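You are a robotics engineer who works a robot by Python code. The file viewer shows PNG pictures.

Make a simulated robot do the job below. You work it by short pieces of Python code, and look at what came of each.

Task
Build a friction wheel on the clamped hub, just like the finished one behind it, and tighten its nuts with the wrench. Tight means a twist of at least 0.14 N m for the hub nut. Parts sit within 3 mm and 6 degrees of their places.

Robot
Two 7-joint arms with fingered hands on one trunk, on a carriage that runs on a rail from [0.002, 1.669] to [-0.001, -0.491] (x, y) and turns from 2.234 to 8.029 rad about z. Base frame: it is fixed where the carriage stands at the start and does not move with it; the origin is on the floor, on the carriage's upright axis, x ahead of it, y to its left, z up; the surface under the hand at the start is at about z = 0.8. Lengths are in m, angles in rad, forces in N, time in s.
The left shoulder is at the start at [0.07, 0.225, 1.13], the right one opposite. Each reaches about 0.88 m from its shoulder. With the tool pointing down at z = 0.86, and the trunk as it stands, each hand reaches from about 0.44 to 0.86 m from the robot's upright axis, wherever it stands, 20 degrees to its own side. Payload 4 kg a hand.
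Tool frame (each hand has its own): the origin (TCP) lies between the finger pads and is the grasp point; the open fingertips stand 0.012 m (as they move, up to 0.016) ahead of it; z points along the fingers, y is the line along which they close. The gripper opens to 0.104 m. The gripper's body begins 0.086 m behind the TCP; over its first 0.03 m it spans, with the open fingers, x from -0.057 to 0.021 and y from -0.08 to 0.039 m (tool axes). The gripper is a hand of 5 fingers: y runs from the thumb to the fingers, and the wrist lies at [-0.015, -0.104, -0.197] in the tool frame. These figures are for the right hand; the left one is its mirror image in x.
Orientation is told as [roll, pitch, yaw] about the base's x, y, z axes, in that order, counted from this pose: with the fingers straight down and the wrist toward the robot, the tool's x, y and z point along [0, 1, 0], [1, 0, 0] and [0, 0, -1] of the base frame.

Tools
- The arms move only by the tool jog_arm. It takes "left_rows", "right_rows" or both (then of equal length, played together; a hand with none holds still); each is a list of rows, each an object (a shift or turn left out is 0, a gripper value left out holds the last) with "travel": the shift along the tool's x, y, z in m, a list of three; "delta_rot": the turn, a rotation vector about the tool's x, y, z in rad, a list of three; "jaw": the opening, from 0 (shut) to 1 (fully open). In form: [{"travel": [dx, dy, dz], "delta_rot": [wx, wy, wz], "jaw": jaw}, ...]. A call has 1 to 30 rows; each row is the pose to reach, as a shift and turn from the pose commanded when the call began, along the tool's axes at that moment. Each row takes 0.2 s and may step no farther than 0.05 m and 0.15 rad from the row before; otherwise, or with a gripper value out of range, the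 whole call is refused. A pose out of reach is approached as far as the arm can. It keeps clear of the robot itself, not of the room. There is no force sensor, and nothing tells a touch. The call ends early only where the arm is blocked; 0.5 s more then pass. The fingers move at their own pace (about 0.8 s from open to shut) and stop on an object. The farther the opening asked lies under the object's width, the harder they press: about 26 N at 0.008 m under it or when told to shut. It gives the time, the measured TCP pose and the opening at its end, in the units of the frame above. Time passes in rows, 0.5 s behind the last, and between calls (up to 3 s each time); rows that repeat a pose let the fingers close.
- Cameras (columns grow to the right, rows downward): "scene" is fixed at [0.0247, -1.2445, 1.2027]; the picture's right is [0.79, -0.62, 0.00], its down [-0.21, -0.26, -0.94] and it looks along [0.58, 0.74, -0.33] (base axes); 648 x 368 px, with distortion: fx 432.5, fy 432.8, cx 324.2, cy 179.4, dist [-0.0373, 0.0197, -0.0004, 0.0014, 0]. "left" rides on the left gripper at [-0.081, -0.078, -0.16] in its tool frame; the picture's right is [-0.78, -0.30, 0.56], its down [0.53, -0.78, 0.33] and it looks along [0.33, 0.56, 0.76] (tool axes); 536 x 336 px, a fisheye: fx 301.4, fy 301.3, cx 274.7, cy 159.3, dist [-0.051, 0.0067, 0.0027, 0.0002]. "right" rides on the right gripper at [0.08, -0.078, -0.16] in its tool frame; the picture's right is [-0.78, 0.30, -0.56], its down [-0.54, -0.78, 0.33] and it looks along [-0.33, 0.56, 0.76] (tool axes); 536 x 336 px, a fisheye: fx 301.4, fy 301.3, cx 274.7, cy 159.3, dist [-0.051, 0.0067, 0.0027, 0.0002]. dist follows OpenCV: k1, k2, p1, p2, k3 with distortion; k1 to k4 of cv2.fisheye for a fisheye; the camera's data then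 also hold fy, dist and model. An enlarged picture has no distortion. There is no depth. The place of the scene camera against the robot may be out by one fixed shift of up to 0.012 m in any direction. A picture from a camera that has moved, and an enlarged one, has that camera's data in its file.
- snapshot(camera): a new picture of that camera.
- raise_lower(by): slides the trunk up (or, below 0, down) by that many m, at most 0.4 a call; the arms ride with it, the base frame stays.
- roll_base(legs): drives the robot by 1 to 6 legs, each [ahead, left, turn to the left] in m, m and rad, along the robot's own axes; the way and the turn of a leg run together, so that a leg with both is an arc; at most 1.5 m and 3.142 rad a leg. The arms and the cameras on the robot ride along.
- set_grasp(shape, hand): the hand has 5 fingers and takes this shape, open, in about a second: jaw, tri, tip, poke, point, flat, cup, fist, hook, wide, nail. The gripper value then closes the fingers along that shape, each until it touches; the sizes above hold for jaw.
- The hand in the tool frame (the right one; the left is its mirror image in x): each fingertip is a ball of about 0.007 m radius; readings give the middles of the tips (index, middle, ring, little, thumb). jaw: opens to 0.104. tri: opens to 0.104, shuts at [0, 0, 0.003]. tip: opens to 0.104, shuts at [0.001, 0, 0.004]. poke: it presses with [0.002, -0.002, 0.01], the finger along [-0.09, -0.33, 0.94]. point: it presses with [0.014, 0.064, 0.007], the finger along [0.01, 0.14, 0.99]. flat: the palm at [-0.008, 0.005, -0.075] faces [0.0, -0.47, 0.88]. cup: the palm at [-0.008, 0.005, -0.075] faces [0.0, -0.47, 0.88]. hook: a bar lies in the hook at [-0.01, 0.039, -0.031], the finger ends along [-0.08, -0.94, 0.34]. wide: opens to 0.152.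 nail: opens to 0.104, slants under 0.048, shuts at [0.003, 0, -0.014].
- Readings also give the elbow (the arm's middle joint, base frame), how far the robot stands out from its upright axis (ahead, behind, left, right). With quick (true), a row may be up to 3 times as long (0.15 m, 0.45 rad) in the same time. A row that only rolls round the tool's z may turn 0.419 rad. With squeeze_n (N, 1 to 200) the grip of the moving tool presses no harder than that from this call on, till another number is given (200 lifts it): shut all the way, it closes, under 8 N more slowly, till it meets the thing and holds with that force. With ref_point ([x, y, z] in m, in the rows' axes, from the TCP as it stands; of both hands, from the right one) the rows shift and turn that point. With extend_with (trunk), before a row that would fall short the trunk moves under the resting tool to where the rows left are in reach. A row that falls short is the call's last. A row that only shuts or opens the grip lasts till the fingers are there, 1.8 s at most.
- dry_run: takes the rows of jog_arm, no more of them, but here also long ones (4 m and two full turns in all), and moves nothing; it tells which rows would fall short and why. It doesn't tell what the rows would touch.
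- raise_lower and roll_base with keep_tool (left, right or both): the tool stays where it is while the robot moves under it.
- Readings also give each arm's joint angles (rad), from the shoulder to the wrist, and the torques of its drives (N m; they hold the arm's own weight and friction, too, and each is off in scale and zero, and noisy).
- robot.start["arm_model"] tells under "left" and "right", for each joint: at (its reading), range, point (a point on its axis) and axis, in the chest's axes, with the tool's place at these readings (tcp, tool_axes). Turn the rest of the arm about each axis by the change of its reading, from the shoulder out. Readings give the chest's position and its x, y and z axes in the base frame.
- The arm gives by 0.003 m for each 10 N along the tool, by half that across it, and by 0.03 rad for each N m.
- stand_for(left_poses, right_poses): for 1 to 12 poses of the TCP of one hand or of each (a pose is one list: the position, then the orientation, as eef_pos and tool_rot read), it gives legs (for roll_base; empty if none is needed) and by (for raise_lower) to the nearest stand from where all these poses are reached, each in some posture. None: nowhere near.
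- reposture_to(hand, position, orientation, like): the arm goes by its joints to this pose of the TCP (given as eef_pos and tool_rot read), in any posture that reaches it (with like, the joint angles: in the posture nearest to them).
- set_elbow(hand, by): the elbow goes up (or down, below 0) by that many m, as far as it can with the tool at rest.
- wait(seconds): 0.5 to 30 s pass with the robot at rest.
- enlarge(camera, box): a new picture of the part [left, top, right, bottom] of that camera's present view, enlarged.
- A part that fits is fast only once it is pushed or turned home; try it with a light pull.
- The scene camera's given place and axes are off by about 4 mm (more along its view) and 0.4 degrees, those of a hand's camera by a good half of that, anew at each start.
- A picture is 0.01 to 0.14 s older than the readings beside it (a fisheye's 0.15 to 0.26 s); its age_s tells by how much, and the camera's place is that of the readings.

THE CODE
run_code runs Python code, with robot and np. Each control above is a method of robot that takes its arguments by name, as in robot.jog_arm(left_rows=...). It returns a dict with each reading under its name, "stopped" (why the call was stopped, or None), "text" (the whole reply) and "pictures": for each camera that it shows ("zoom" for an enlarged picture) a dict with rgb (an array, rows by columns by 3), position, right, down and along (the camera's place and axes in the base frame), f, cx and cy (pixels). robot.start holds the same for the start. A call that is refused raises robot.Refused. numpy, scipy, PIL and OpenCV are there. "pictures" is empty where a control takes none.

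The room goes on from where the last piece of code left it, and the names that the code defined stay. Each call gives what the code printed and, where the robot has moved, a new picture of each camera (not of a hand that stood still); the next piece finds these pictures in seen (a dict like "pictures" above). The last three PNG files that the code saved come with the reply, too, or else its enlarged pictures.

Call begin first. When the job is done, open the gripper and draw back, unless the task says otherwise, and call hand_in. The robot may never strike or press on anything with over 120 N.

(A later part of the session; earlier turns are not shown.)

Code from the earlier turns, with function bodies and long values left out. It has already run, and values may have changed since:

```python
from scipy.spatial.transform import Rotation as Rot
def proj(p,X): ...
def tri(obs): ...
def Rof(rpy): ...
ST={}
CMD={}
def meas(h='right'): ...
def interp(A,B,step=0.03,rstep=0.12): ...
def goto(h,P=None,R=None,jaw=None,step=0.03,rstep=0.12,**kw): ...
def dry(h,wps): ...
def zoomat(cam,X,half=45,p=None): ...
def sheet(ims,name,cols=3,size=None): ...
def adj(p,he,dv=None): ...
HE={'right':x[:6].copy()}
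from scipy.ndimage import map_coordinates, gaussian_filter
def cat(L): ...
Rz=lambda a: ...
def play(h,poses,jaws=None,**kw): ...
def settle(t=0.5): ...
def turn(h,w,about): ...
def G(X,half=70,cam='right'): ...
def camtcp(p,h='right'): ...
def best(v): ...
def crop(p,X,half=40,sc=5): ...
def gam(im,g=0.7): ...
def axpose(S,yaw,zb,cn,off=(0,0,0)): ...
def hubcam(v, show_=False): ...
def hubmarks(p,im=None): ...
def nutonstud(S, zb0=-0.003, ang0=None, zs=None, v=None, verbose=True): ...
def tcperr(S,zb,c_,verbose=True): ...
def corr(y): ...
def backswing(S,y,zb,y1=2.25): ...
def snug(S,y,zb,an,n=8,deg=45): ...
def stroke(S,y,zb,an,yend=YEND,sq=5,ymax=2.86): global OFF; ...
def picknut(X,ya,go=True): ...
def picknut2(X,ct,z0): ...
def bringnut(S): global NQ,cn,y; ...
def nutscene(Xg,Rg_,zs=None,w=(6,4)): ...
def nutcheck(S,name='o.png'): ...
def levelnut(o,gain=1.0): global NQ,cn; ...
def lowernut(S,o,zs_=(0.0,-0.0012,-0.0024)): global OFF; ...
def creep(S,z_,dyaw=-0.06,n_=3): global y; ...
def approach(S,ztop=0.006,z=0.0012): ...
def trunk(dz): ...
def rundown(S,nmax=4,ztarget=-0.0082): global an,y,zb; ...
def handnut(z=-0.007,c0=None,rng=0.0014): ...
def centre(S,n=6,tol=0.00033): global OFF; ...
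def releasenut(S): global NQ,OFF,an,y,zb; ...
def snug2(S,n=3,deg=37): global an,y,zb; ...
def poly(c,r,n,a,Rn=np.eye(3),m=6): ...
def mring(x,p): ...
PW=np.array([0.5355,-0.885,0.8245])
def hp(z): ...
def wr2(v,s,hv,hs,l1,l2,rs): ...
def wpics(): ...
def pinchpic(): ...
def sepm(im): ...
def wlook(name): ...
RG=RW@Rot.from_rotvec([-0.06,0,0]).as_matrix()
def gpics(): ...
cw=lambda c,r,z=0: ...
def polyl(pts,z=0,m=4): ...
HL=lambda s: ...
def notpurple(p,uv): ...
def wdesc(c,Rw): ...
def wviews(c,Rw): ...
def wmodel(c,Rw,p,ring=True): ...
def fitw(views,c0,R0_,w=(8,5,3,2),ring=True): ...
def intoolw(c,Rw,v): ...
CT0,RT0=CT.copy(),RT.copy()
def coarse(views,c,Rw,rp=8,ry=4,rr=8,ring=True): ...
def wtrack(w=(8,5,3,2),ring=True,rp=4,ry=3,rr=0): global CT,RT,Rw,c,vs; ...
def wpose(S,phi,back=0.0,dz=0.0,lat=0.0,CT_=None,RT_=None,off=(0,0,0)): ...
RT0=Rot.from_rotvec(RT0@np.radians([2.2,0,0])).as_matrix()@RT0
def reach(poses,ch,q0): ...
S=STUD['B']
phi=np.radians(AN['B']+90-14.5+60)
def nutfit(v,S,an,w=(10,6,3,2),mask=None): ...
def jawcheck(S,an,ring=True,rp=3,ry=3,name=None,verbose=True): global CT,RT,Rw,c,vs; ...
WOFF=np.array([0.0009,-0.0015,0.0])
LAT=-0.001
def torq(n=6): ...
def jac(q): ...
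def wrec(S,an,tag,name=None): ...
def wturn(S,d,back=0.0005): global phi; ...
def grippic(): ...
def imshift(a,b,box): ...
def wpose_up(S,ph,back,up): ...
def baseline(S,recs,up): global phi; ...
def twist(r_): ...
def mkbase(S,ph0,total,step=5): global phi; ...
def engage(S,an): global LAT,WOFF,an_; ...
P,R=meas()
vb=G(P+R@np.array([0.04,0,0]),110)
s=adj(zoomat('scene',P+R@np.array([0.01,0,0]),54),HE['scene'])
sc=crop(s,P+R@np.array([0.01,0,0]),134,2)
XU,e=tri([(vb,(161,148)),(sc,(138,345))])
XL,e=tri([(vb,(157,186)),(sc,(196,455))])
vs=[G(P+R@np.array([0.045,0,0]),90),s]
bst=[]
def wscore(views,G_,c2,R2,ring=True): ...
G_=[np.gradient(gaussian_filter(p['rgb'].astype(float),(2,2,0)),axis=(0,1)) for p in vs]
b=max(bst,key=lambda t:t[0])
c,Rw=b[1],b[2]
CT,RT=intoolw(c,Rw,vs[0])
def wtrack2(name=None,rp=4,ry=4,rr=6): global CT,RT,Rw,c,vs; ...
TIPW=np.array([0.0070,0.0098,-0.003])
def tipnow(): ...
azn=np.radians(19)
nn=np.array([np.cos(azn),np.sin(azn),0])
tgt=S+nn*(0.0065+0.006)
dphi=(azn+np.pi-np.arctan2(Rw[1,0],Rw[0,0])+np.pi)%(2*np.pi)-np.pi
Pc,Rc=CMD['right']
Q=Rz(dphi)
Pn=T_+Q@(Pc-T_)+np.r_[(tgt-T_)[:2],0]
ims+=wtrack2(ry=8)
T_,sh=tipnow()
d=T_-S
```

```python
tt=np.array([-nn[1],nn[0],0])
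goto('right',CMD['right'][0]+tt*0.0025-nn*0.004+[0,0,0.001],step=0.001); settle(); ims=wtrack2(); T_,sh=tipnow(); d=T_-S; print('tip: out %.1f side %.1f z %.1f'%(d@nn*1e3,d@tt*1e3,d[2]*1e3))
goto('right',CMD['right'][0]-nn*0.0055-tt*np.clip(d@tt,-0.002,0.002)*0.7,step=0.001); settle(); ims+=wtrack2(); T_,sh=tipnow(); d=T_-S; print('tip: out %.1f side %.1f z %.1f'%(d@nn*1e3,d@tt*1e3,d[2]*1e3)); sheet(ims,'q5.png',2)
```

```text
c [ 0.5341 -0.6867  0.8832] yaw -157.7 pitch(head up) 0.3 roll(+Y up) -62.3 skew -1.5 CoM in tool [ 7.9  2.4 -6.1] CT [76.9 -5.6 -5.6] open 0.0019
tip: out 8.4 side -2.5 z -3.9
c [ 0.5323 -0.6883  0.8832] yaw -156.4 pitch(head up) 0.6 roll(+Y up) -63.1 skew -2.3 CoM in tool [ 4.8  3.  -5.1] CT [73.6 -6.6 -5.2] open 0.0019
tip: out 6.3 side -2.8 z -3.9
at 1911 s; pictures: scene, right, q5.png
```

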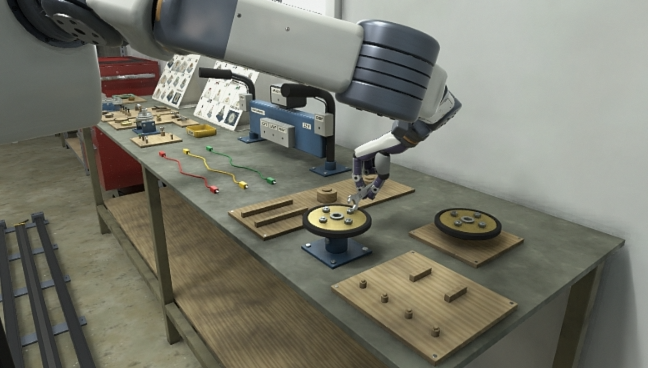

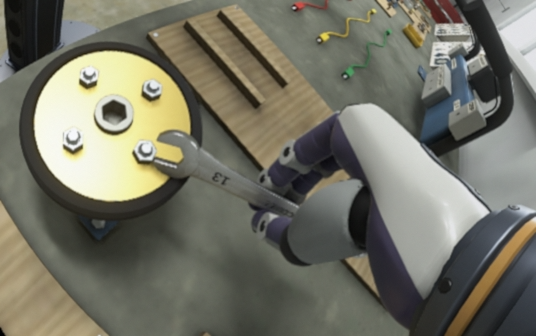

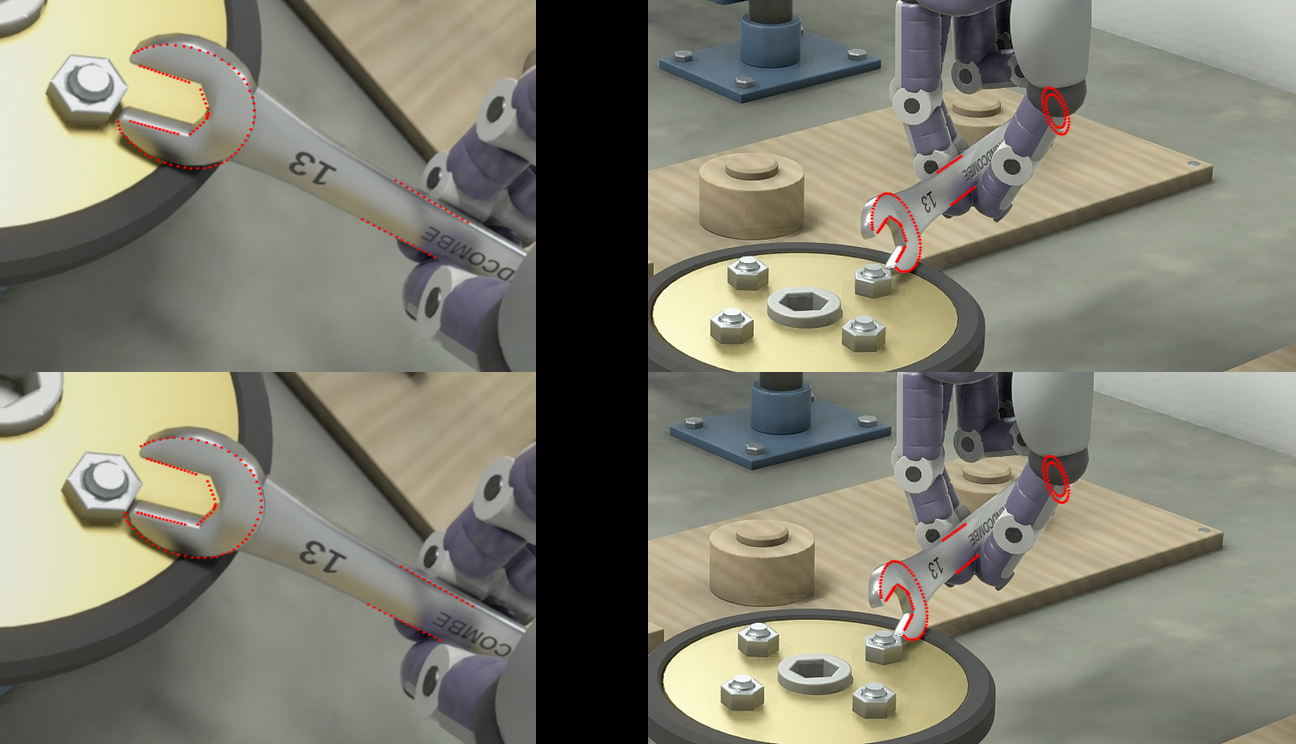

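```python
goto('right',CMD['right'][0]-nn*0.0045,step=0.001); settle(); ims=wtrack2()
goto('right',CMD['right'][0]+nn*0.002,step=0.001); trunk(0.004); settle(1.0); ims+=wtrack2(); sheet(ims,'q6.png',2)
```

```text
c [ 0.5264 -0.6929  0.8875] yaw -153.9 pitch(head up) 2.0 roll(+Y up) -62.8 skew -0.7 CoM in tool [ 5.8  2.6 -6.9] CT [74.1 -9.8 -8.8] open 0.0006
c [ 0.5295 -0.6941  0.8942] yaw -151.2 pitch(head up) 5.9 roll(+Y up) -62.0 skew -0.9 CoM in tool [ 6.9  3.3 -5.9] CT [ 74.3 -12.2 -12.8] open 0.0001
at 1915 s; pictures: scene, right, left, q6.png
```

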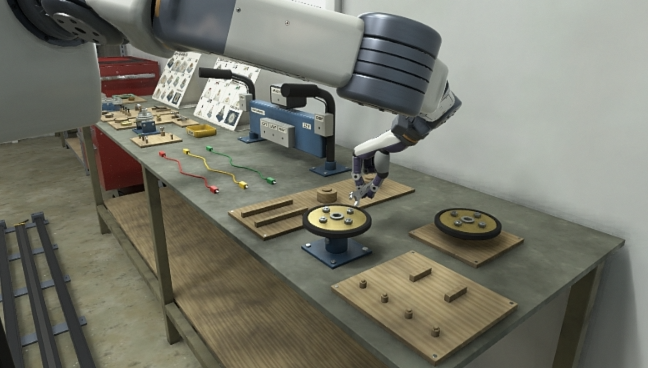

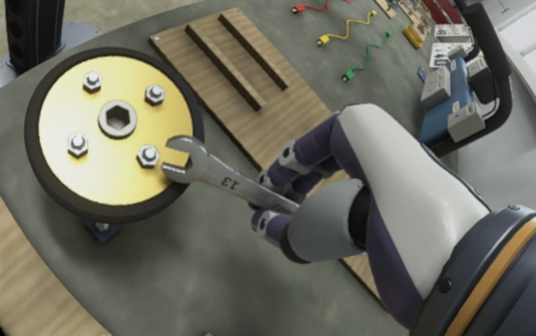

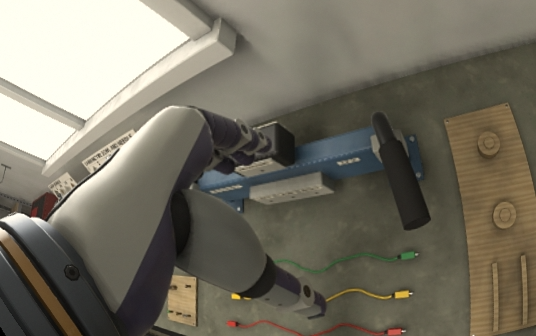

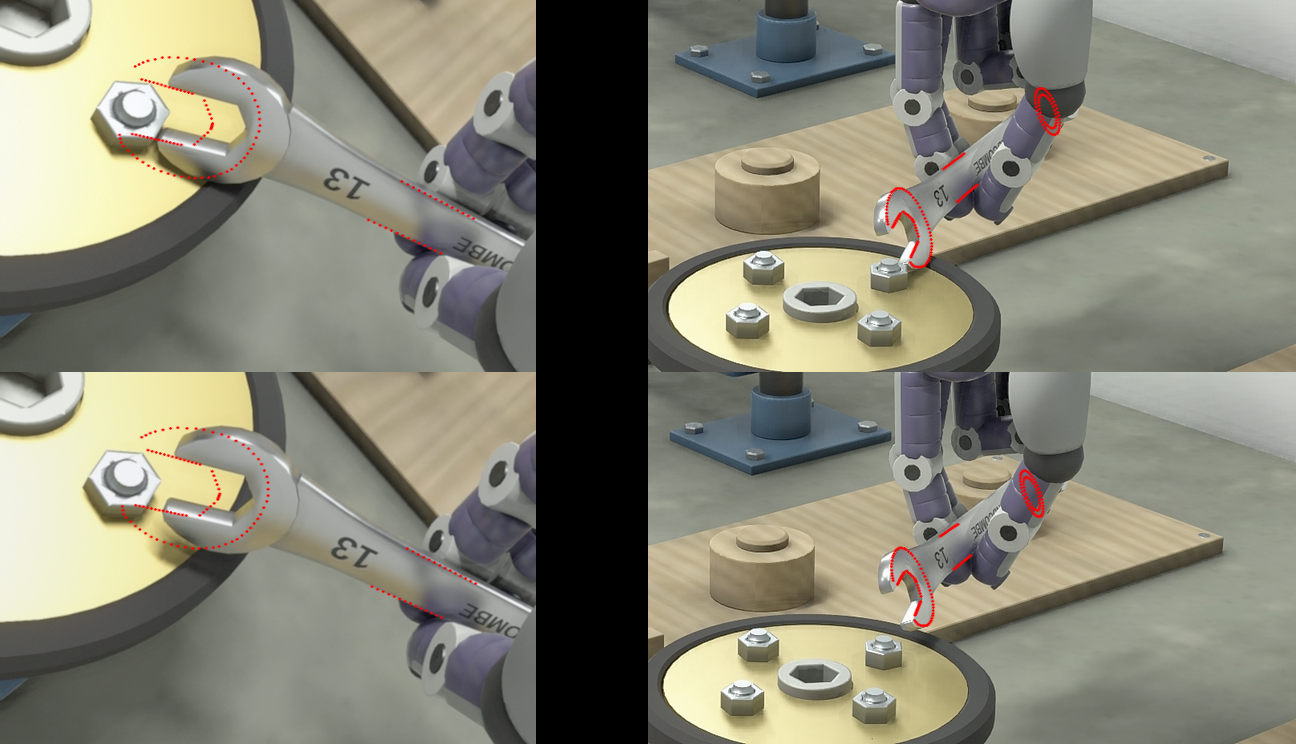

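```python
Pc,Rc=camtcp(vs[0]); RT=Rc.T@Rz(np.radians(-156.4))@Rot.from_rotvec(np.radians([-63,0,0])).as_matrix(); CT=np.array([0.0683,-0.0066,-0.0052])
ims=wtrack2(); ims=wtrack2()
trunk(0.006); settle(2.0); ims+=wtrack2(); sheet(ims,'q7.png',2); print(ST['right_fingertips'])
```

```text
c [ 0.5347 -0.6878  0.8906] yaw -154.4 pitch(head up) 1.4 roll(+Y up) -64.0 skew -0.7 CoM in tool [-1.1  3.9 -7.9] CT [67.3 -8.1 -9. ] open 0.0001
c [ 0.5347 -0.6878  0.8906] yaw -154.6 pitch(head up) 1.1 roll(+Y up) -64.1 skew -0.7 CoM in tool [-1.1  3.7 -8.2] CT [67.3 -8.1 -9. ] open 0.0001
c [ 0.5351 -0.6868  0.8967] yaw -154.6 pitch(head up) 0.9 roll(+Y up) -63.4 skew -0.2 CoM in tool [-1.3  4.2 -7.2] CT [67.1 -7.4 -7.6] open 0.0001
[[0.0084, 0.0051, 0.0026], [-0.0091, 0.0056, 0.0024], [-0.0254, -0.0048, -0.0632], [-0.0358, -0.0063, -0.0674], [-0.0002, -0.005, 0.003]]
at 1918 s; pictures: scene, right, left, q7.png
```

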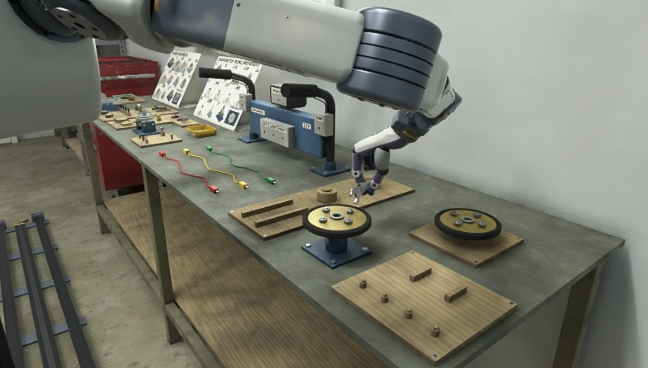

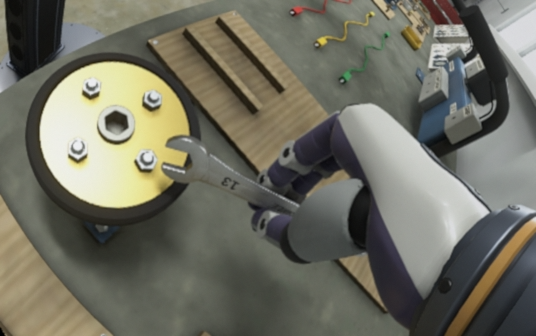

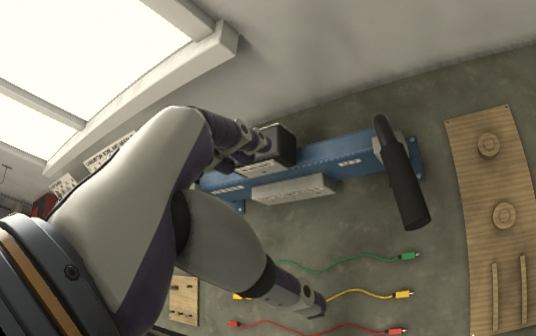

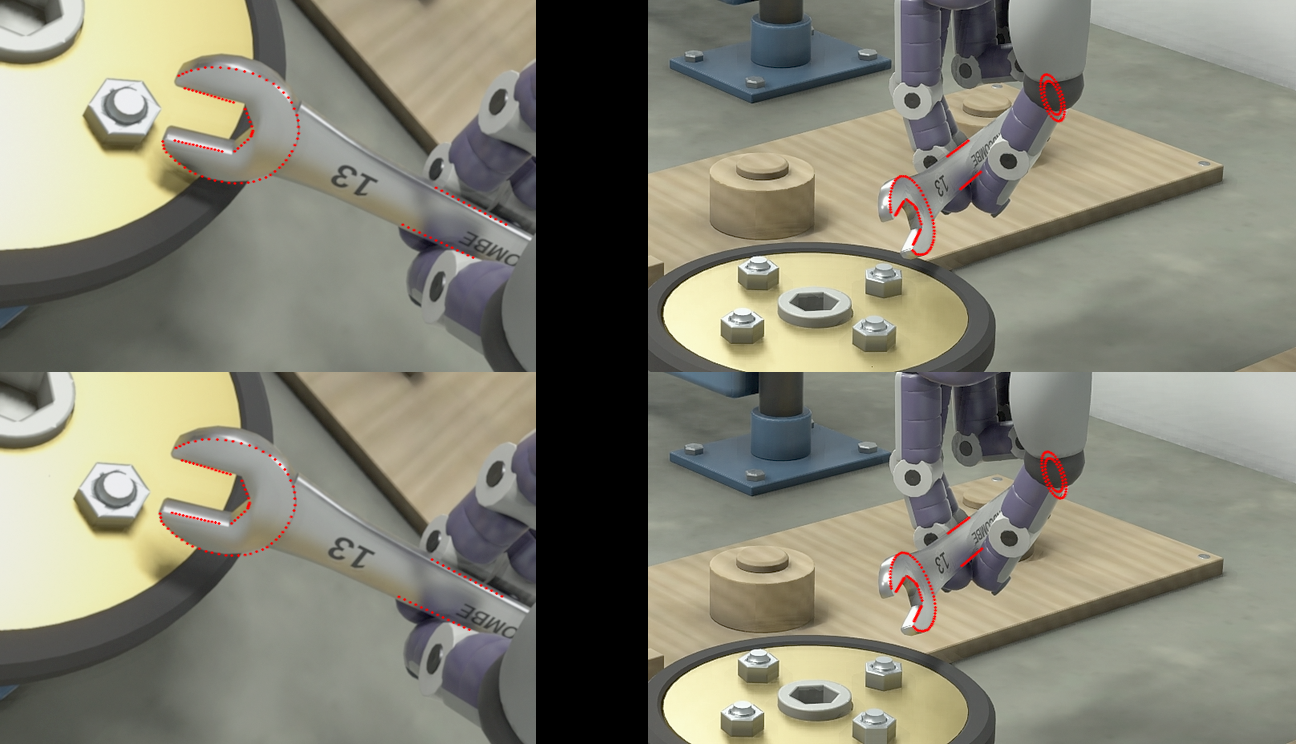

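```python
def smooth(wps,vmax=0.007,wmax=0.035):
    ps=[]; cur=CMD['right']
    for P,R in wps: ps+=interp(cur,(P,R),0.0005,0.0025); cur=(P,R)
    N=len(ps); n=int(N/14*1.35)+6; t=np.arange(1,n+1)/n; ramp=0.2
    vel=np.minimum(1,np.minimum(t,1-t+1/n)/ramp); sidx=np.cumsum(vel); sidx=np.clip(np.round(sidx/sidx[-1]*N).astype(int)-1,0,N-1)
    return [ps[i] for i in sidx]
COMT=CT+RT@np.array([-0.0693,-0.0026,-0.003]); Pc,Rc=CMD['right']; ph=np.arctan2((Rc@RT)[1,0],(Rc@RT)[0,0])
def cradle(X,az,roll=0):
    Q=Rz(np.radians(az))@Rot.from_rotvec([np.radians(roll),0,0]).as_matrix()@Rz(-ph); R=Q@Rc; return np.array(X)-R@COMT,R
X0=Pc+Rc@COMT; print(X0,np.degrees(ph))
w1=cradle(X0+[-0.002,-0.06,0],232,5); w2=cradle([0.56,-0.85,0.86],258,12); w3=cradle([0.535,-0.897,0.85],270,14)
print(dry('right',[w1,w2,w3,cradle([0.535,-0.897,0.829],270,14)]))
ps=smooth([w1]); print(len(ps)); play('right',ps); settle(); ims=wtrack2('q8.png')
```

```text
[ 0.6003 -0.6529  0.8951] -154.7564182256687
every row is in reach
right fingertips at the last pose, as now bent (base frame): [[0.532, -0.909, 0.821], [0.534, -0.892, 0.821], [0.533, -0.877, 0.888], [0.534, -0.866, 0.893], [0.542, -0.902, 0.824]]
24
c [ 0.5536 -0.7703  0.8967] yaw -129.0 pitch(head up) 1.3 roll(+Y up) -60.2 skew -3.4 CoM in tool [-1.1  3.8 -6. ] CT [67.5 -6.8 -6.6] open 0.0001
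at 1924 s; pictures: scene, right, q8.png
```

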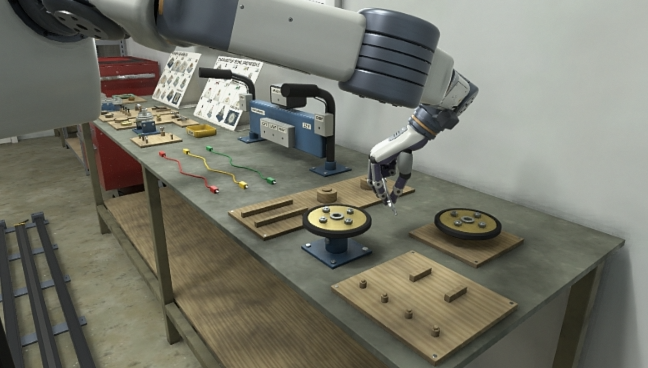

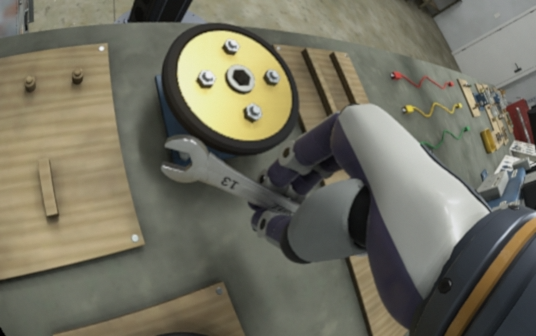

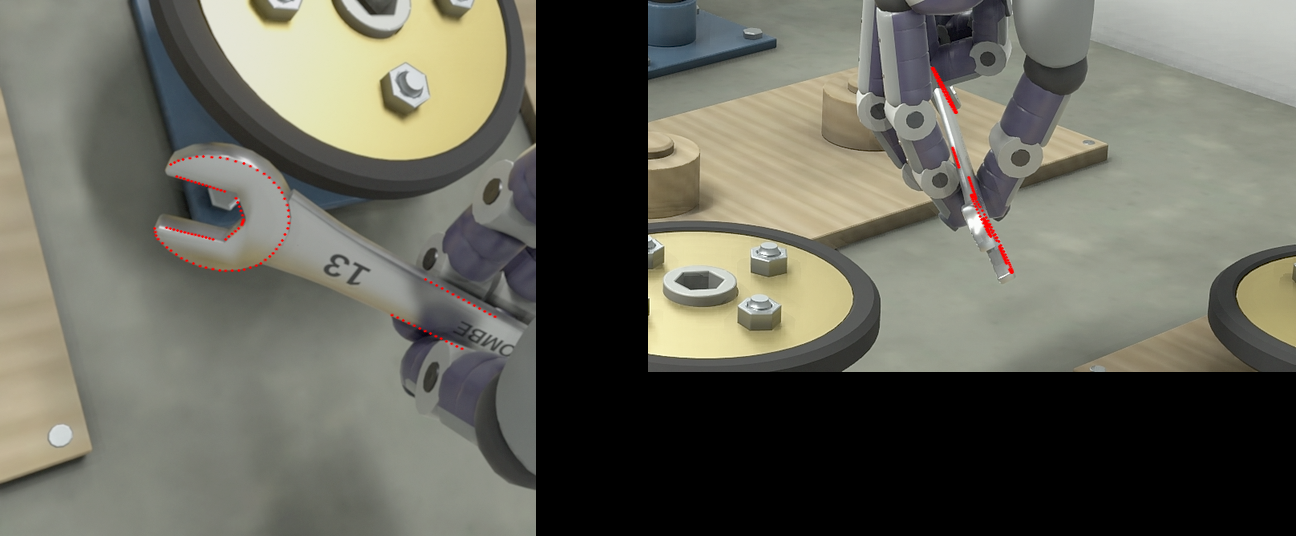

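```python
ps=smooth([w2]); print(len(ps)); play('right',ps[:30]) if len(ps)<=30 else play('right',ps); settle()
ps=smooth([w3]); play('right',ps); settle(); ims=wtrack2('q9.png')
```

```text
33
c [ 0.5355 -0.968   0.852 ] yaw -90.2 pitch(head up) 0.0 roll(+Y up) -49.6 skew -1.4 CoM in tool [-1.5  3.8 -6.8] CT [67.  -7.4 -5.8] open 0.0001
at 1935 s; pictures: scene, right, q9.png
```

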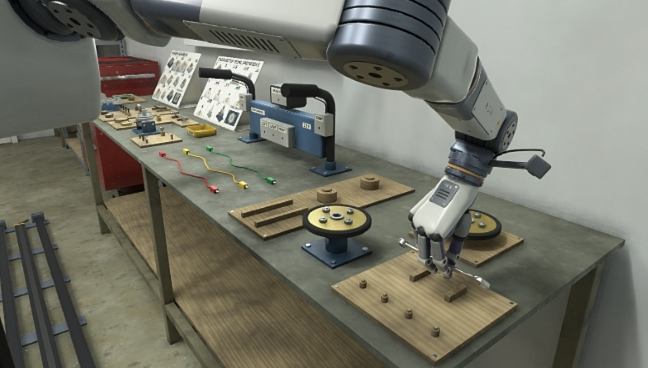

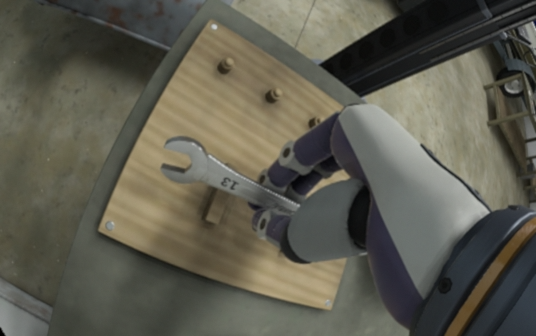

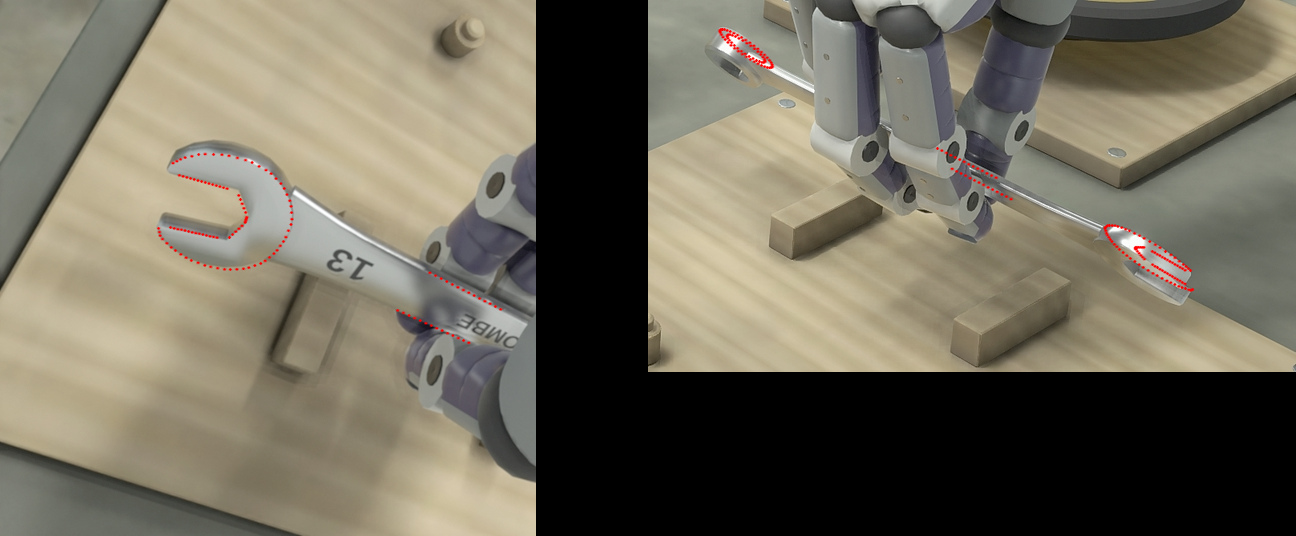

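```python
trunk(-0.012); settle(); trunk(-0.010); settle(); print(best(G(PW,55))[0]); ims=[gam(adj(zoomat('scene',PW,75),HE['scene'])['rgb'])]
for j in (0.05,0.09,0.13,0.18,0.3):
    goto('right',jaw=j); settle(); ims.append(gam(adj(zoomat('scene',PW,75),HE['scene'])['rgb']))
sheet(ims,'q10.png',3); print(ST['chest position'])
```

```text
[ 0.5375 -0.9014  0.8238]
[-0.001, -0.4852, 1.222]
at 1945 s; pictures: scene, right, left, q10.png
```

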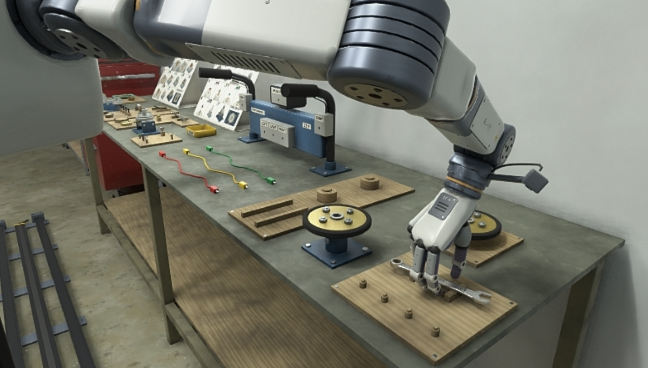

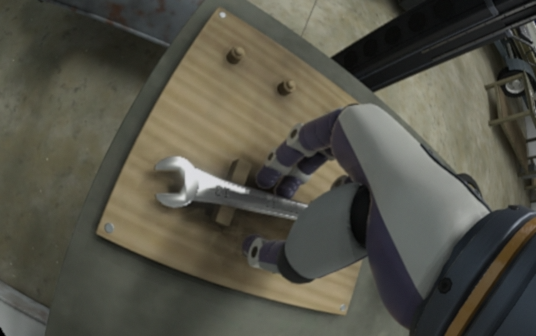

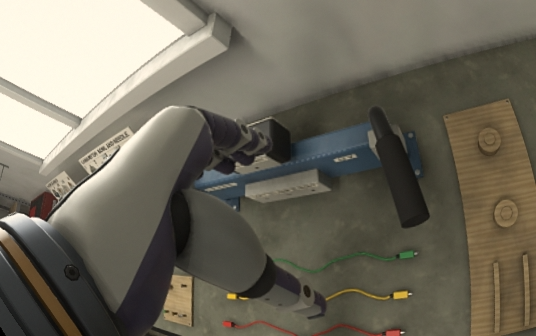

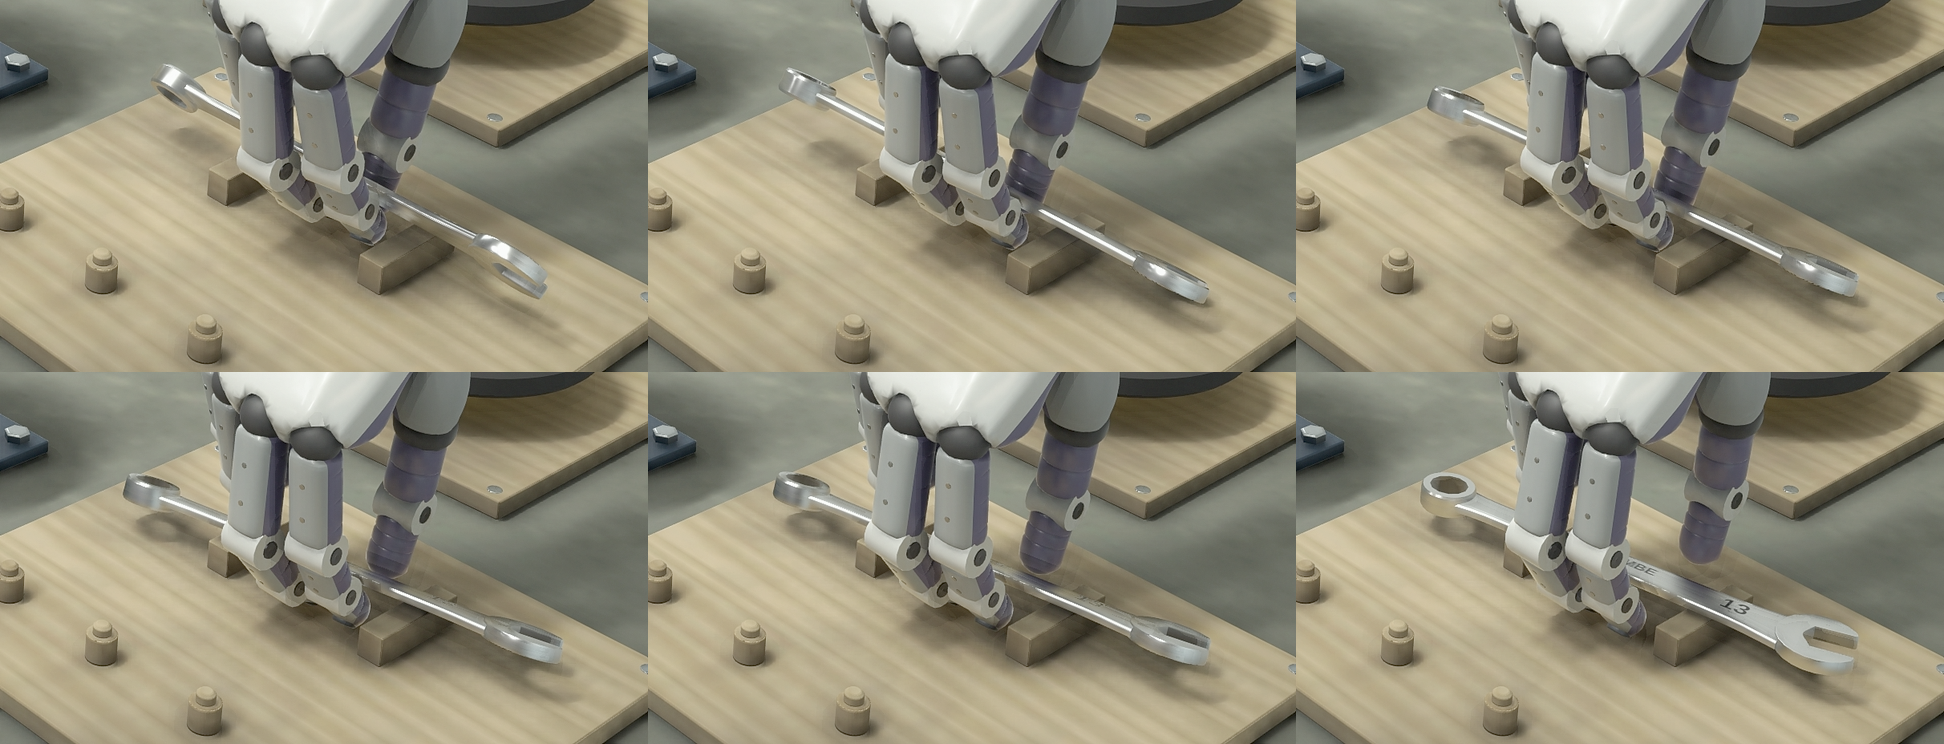

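```python
goto('right',CMD['right'][0]+[-0.004,0,0.001],jaw=0.36); settle()
goto('right',CMD['right'][0]+[0,0,0.012],step=0.004); goto('right',CMD['right'][0]+[0,0,0.025],step=0.012)
goto('right',PW+[0,-0.01,0.04],RG,rstep=0.08); settle(); v,zs=wlook('q11.png')
```

```text
at 1951 s; pictures: scene, right, q11.png
```

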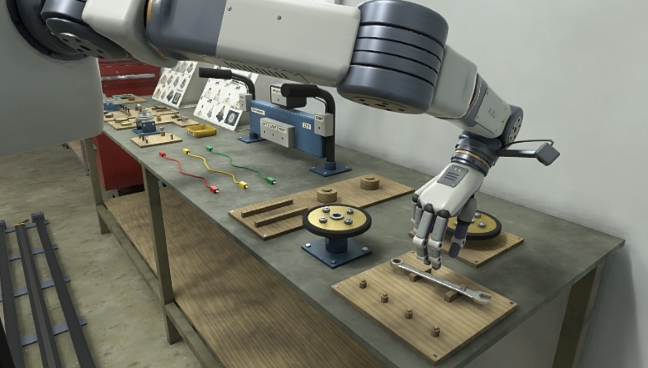

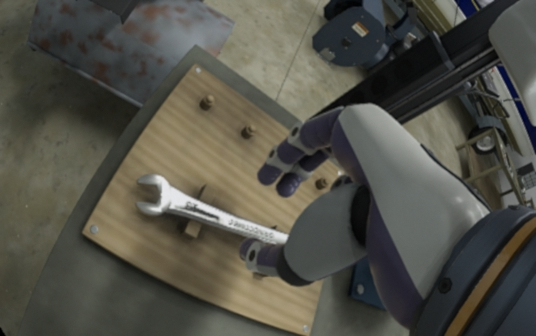

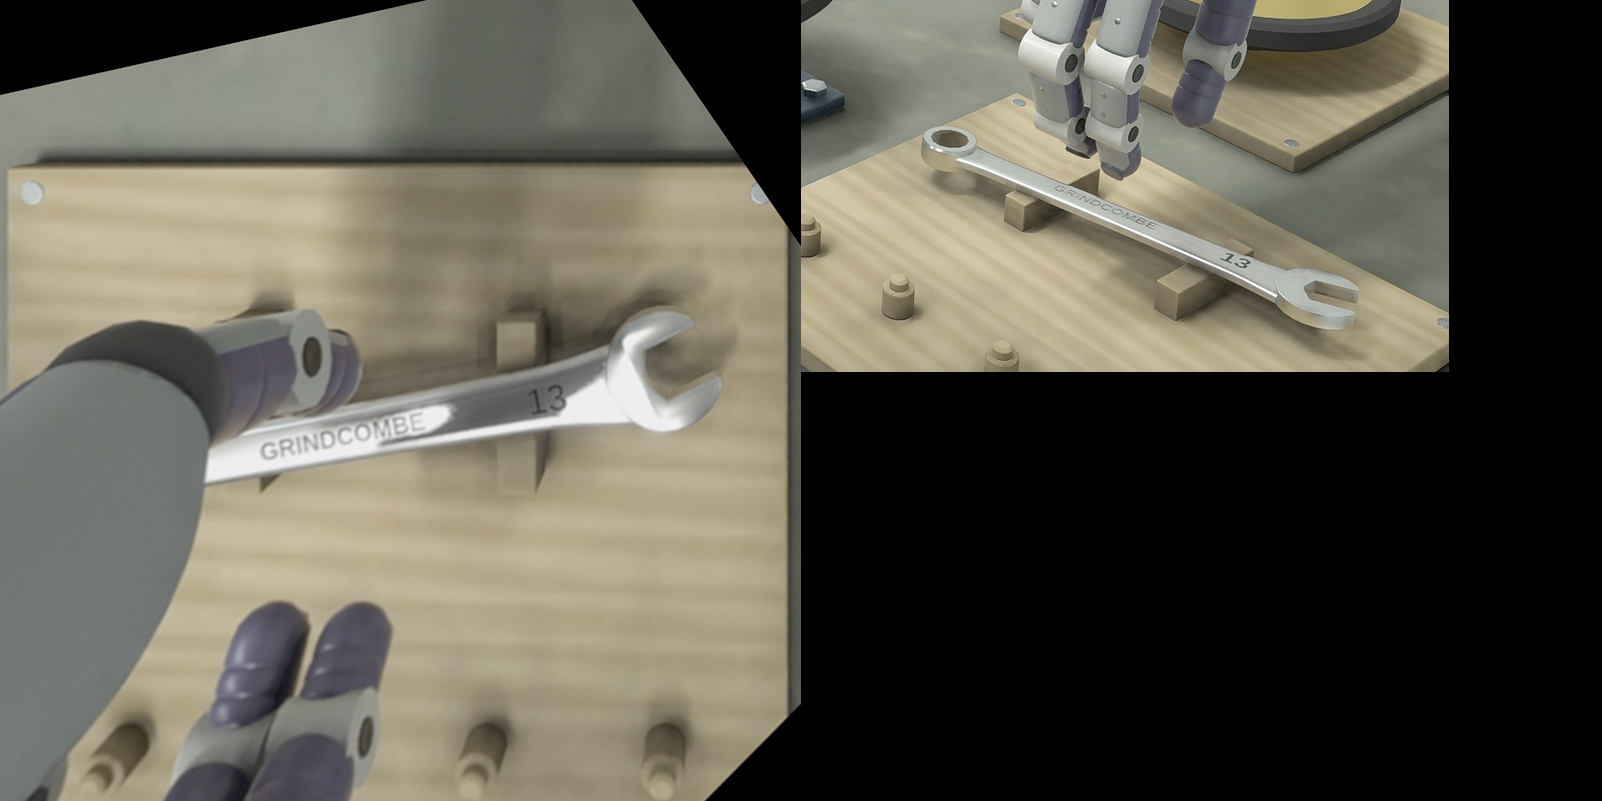

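```python
def wonblocks(c0,az0):
    global c,Rw,vs
    Rw0=Rz(np.radians(az0)); vs=wviews(np.array(c0),Rw0); c,Rw=coarse(vs,np.array(c0),Rw0,0,4,0); c,Rw,ims,d=fitw(vs,c,Rw,w=(12,8,5,3,2)); print(wdesc(c,Rw),d); return ims
def gripw(roll,zt=0.8248,yaw=np.pi-1e-4,dist=0.070):
    global CT,RT,CT0,RT0,RG
    Xg=c+Rw@np.array([-dist,-0.0026,0]); RG=Rof([0,0,yaw])@Rot.from_rotvec([roll,0,0]).as_matrix(); Pg=np.array([Xg[0],Xg[1],zt])+RG@np.array([0,0.0005,0])*[1,1,0]
    t=dry('right',[(Pg+[0,0,0.02],RG),(Pg,RG)]).split('\n')[0]; assert t.startswith('every'),t
    goto('right',Pg+[0,0,0.02],RG,step=0.012,jaw=0.3); goto('right',Pg+[0,0,0.003],RG,step=0.006); settle(); P,R=best(G(Pg,70))
    goto('right',CMD['right'][0]+Pg-P,step=0.003,jaw=0.24); settle(); P,R=best(G(Pg,70))
    if abs(Pg[2]-P[2])>0.0004: trunk(Pg[2]-P[2]); settle()
    goto('right',jaw=0.17); goto('right',jaw=0.0,squeeze_n=4); settle(); P,R=best(G(Pg,70)); print('TCP',P,ST['right_opening'],np.array(ST['right_fingertips'])[[0,1,4]].tolist())
    az=np.degrees(np.arctan2(R[1,0],R[0,0])); ims=wonblocks(np.r_[(P+R@np.array([dist,-0.0035,0]))[:2],0.8235],az)
    CT,RT=intoolw(c,Rz(np.arctan2(Rw[1,0],Rw[0,0])),vs[0]); CT0,RT0=CT.copy(),RT.copy(); print(CT0); return ims
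ims=wonblocks([0.5445,-0.966,0.8235],-80); ims+=gripw(-0.12); sheet([i[:536] for i in ims],'q12.png',2)
```

```text
c [ 0.5447 -0.9683  0.8241] yaw -80.7 pitch(head up) 0.3 roll(+Y up) -1.8 -0.003481940512504725
TCP [ 0.5304 -0.8995  0.8248] 0.0161 [[0.008, 0.0131, 0.004], [-0.0078, 0.0147, 0.0032], [0.0002, -0.013, 0.0019]]
c [ 0.539  -0.9681  0.8254] yaw -85.5 pitch(head up) 1.5 roll(+Y up) -1.6 -0.0018636172434792946
[ 0.0686 -0.0082 -0.0005]
at 1957 s; pictures: scene, right, q12.png
```

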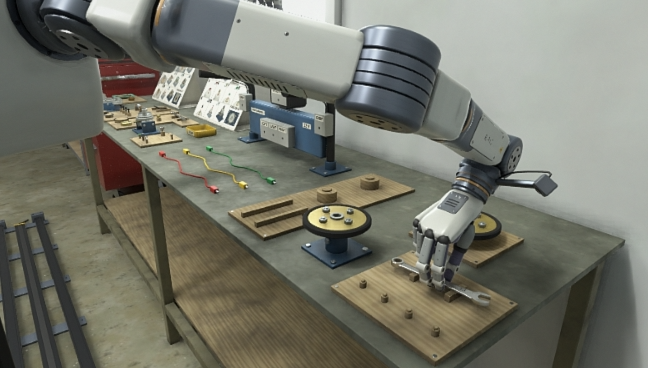

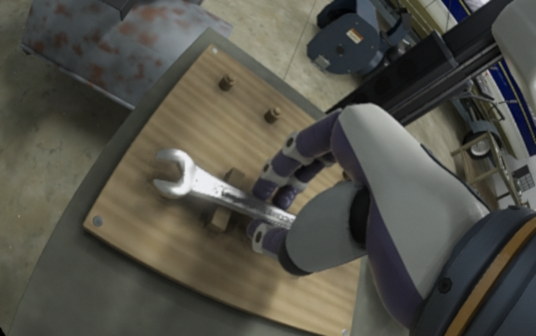

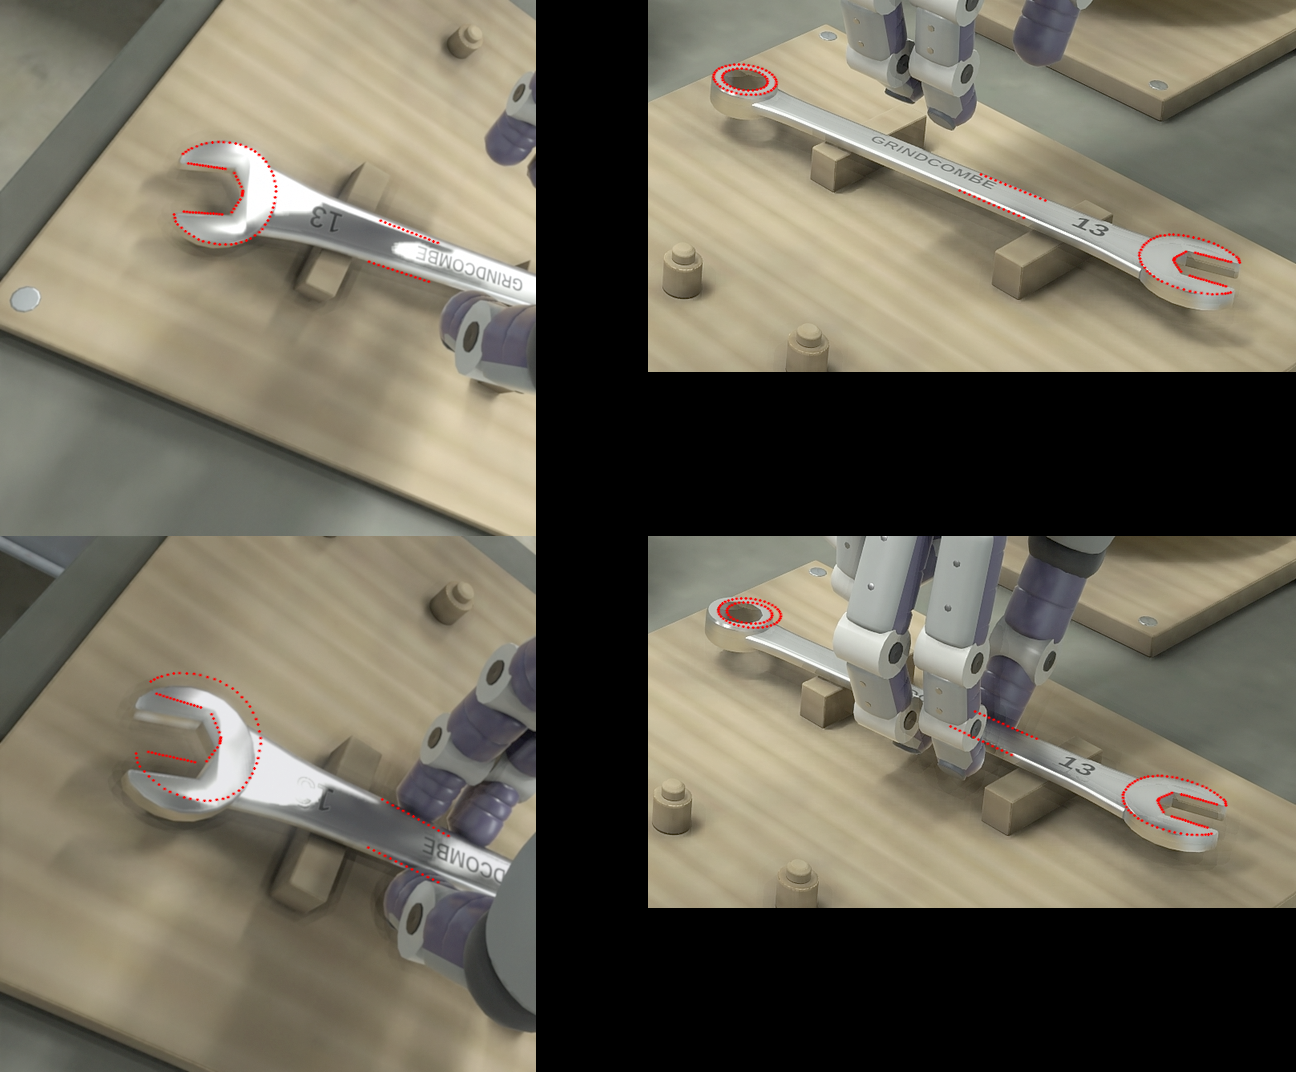

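```python
settle(1.0); print(ST['right_opening'],np.array(ST['right_fingertips'])[[0,1,4]].tolist())
ims=wonblocks([0.542,-0.9683,0.8235],-83)
az=np.arctan2(Rw[1,0],Rw[0,0]); P,R=meas()
Pn,Rn=turn('right',[0,0,-np.pi/2-az-0.02],P); goto('right',Pn+[0.003,0,0],Rn,rstep=0.03); settle()
goto('right',jaw=0.3); settle(); trunk(0.0)if False else None
ims+=wonblocks([0.537,-0.9685,0.8235],-90); sheet(ims,'q13.png',2)
```

```text
0.0161 [[0.008, 0.0131, 0.004], [-0.0078, 0.0147, 0.0032], [0.0002, -0.013, 0.0019]]
c [ 0.542  -0.9677  0.8232] yaw -82.9 pitch(head up) 0.2 roll(+Y up) -1.7 -0.002916372783905554
c [ 0.5325 -0.9694  0.8235] yaw -93.5 pitch(head up) 0.1 roll(+Y up) -2.2 -0.0027529072902363
at 1962 s; pictures: scene, right, q13.png
```

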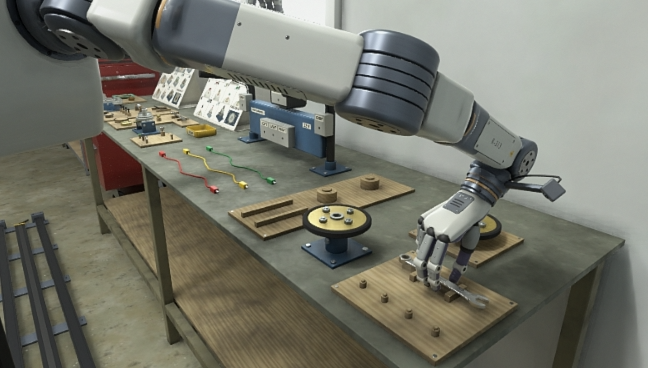

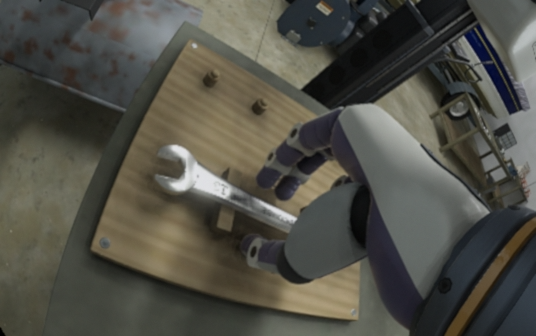

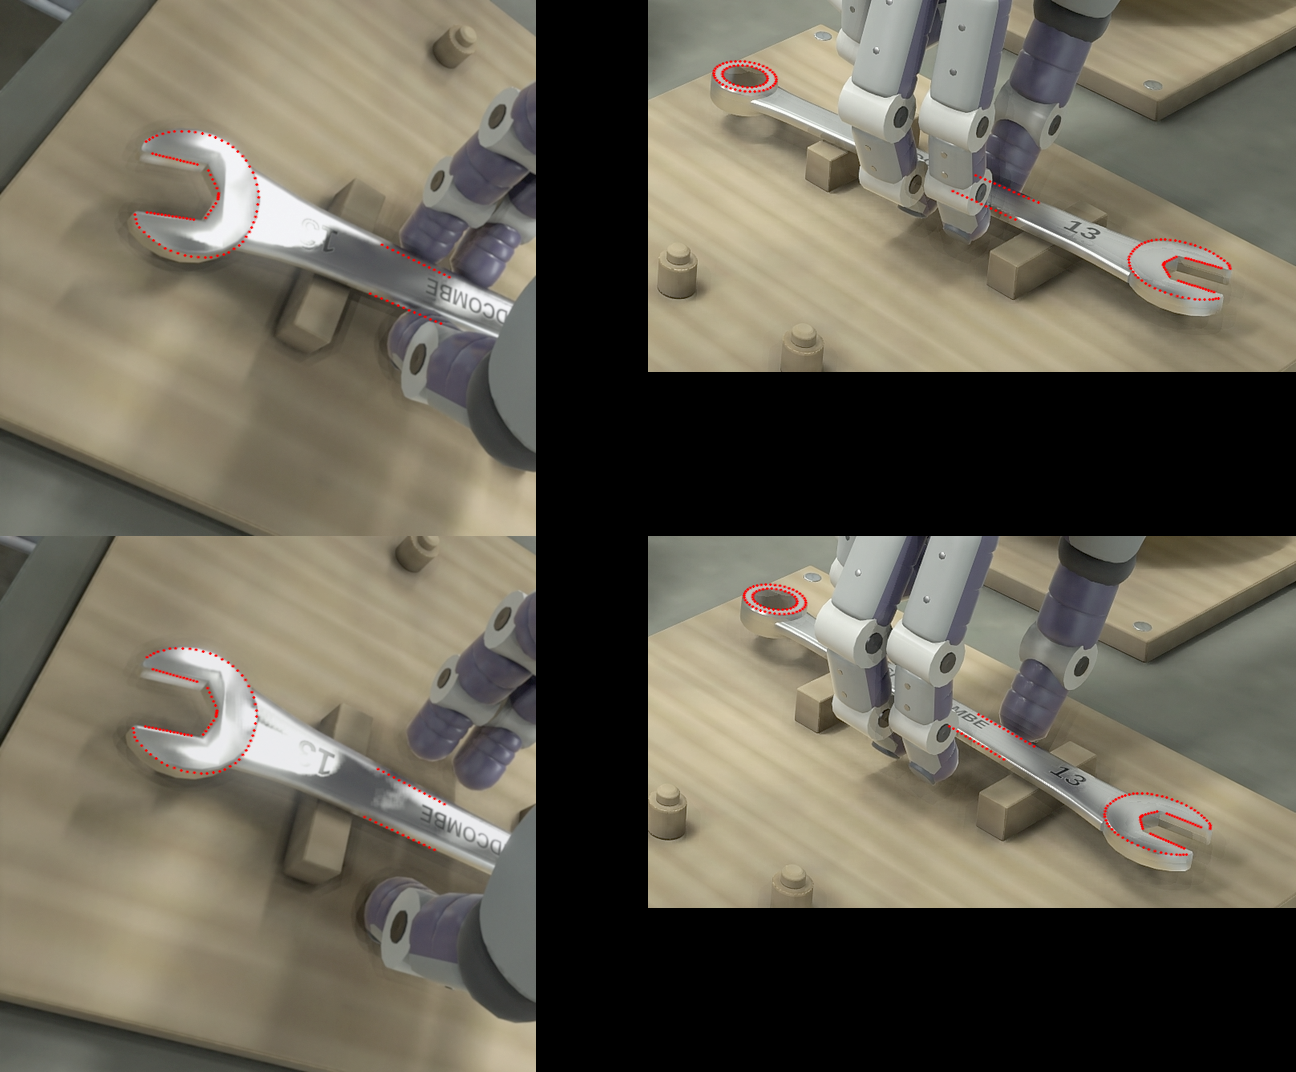

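```python
ims=gripw(-0.12,yaw=np.arctan2(Rw[1,0],Rw[0,0])+1.5*np.pi)
def creeptest(n=6):
    trunk(0.003); P0,R0c=CMD['right']; t0=ST['time']; out=[]
    for k in range(n):
        out+=wtrack(rp=3,ry=2,rr=5)[1:]; rr=np.degrees(Rot.from_matrix(RT0.T@RT).as_rotvec()); print('   t',round(ST['time']-t0),'grip',((CT+RT@np.array([-0.070,-0.0026,-0.003]))*1000).round(1))
        if abs(rr[0]+2)>8: break
        for s_ in (1,-1,0): 
            goto('right',P0+[0.003*s_,0.003*s_,0],Rz(-0.03*abs(s_))@R0c,step=0.002); settle(2)
    return out
out=creeptest(7); sheet(out,'q14.png',3)
```

```text
TCP [ 0.5339 -0.8987  0.8241] 0.005 [[0.009, 0.0073, 0.0041], [-0.0095, 0.009, 0.0025], [0.0008, -0.007, 0.0015]]
c [ 0.53   -0.9669  0.8227] yaw -94.6 pitch(head up) -0.5 roll(+Y up) 7.5 0.0008045013110862404
[ 0.0687 -0.0023  0.0014]
c [ 0.5336 -0.9669  0.8258] yaw -93.8 pitch(head up) 0.2 roll(+Y up) 5.2 skew -0.2 in tool [67.8 -3.6  0.2] [ 5.2 -0.2  0.8] open 0.002
   t 0 grip [-2.2 -1.8  3.7]
c [ 0.5367 -0.966   0.821 ] yaw -91.3 pitch(head up) -3.7 roll(+Y up) -5.4 skew 1.2 in tool [68.1 -7.1  5.9] [-5.4  3.5  3.1] open 0.0003
   t 9 grip [-1.8 -1.5  4.5]
c [ 0.5391 -0.9651  0.8179] yaw -90.7 pitch(head up) -4.5 roll(+Y up) -10.4 skew 2.1 in tool [66.5 -9.6  8.2] [-10.4   4.2   3.9] open 0.0003
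   t 18 grip [-3.2 -3.   5.7]
at 1990 s; pictures: scene, right, left, q14.png
```

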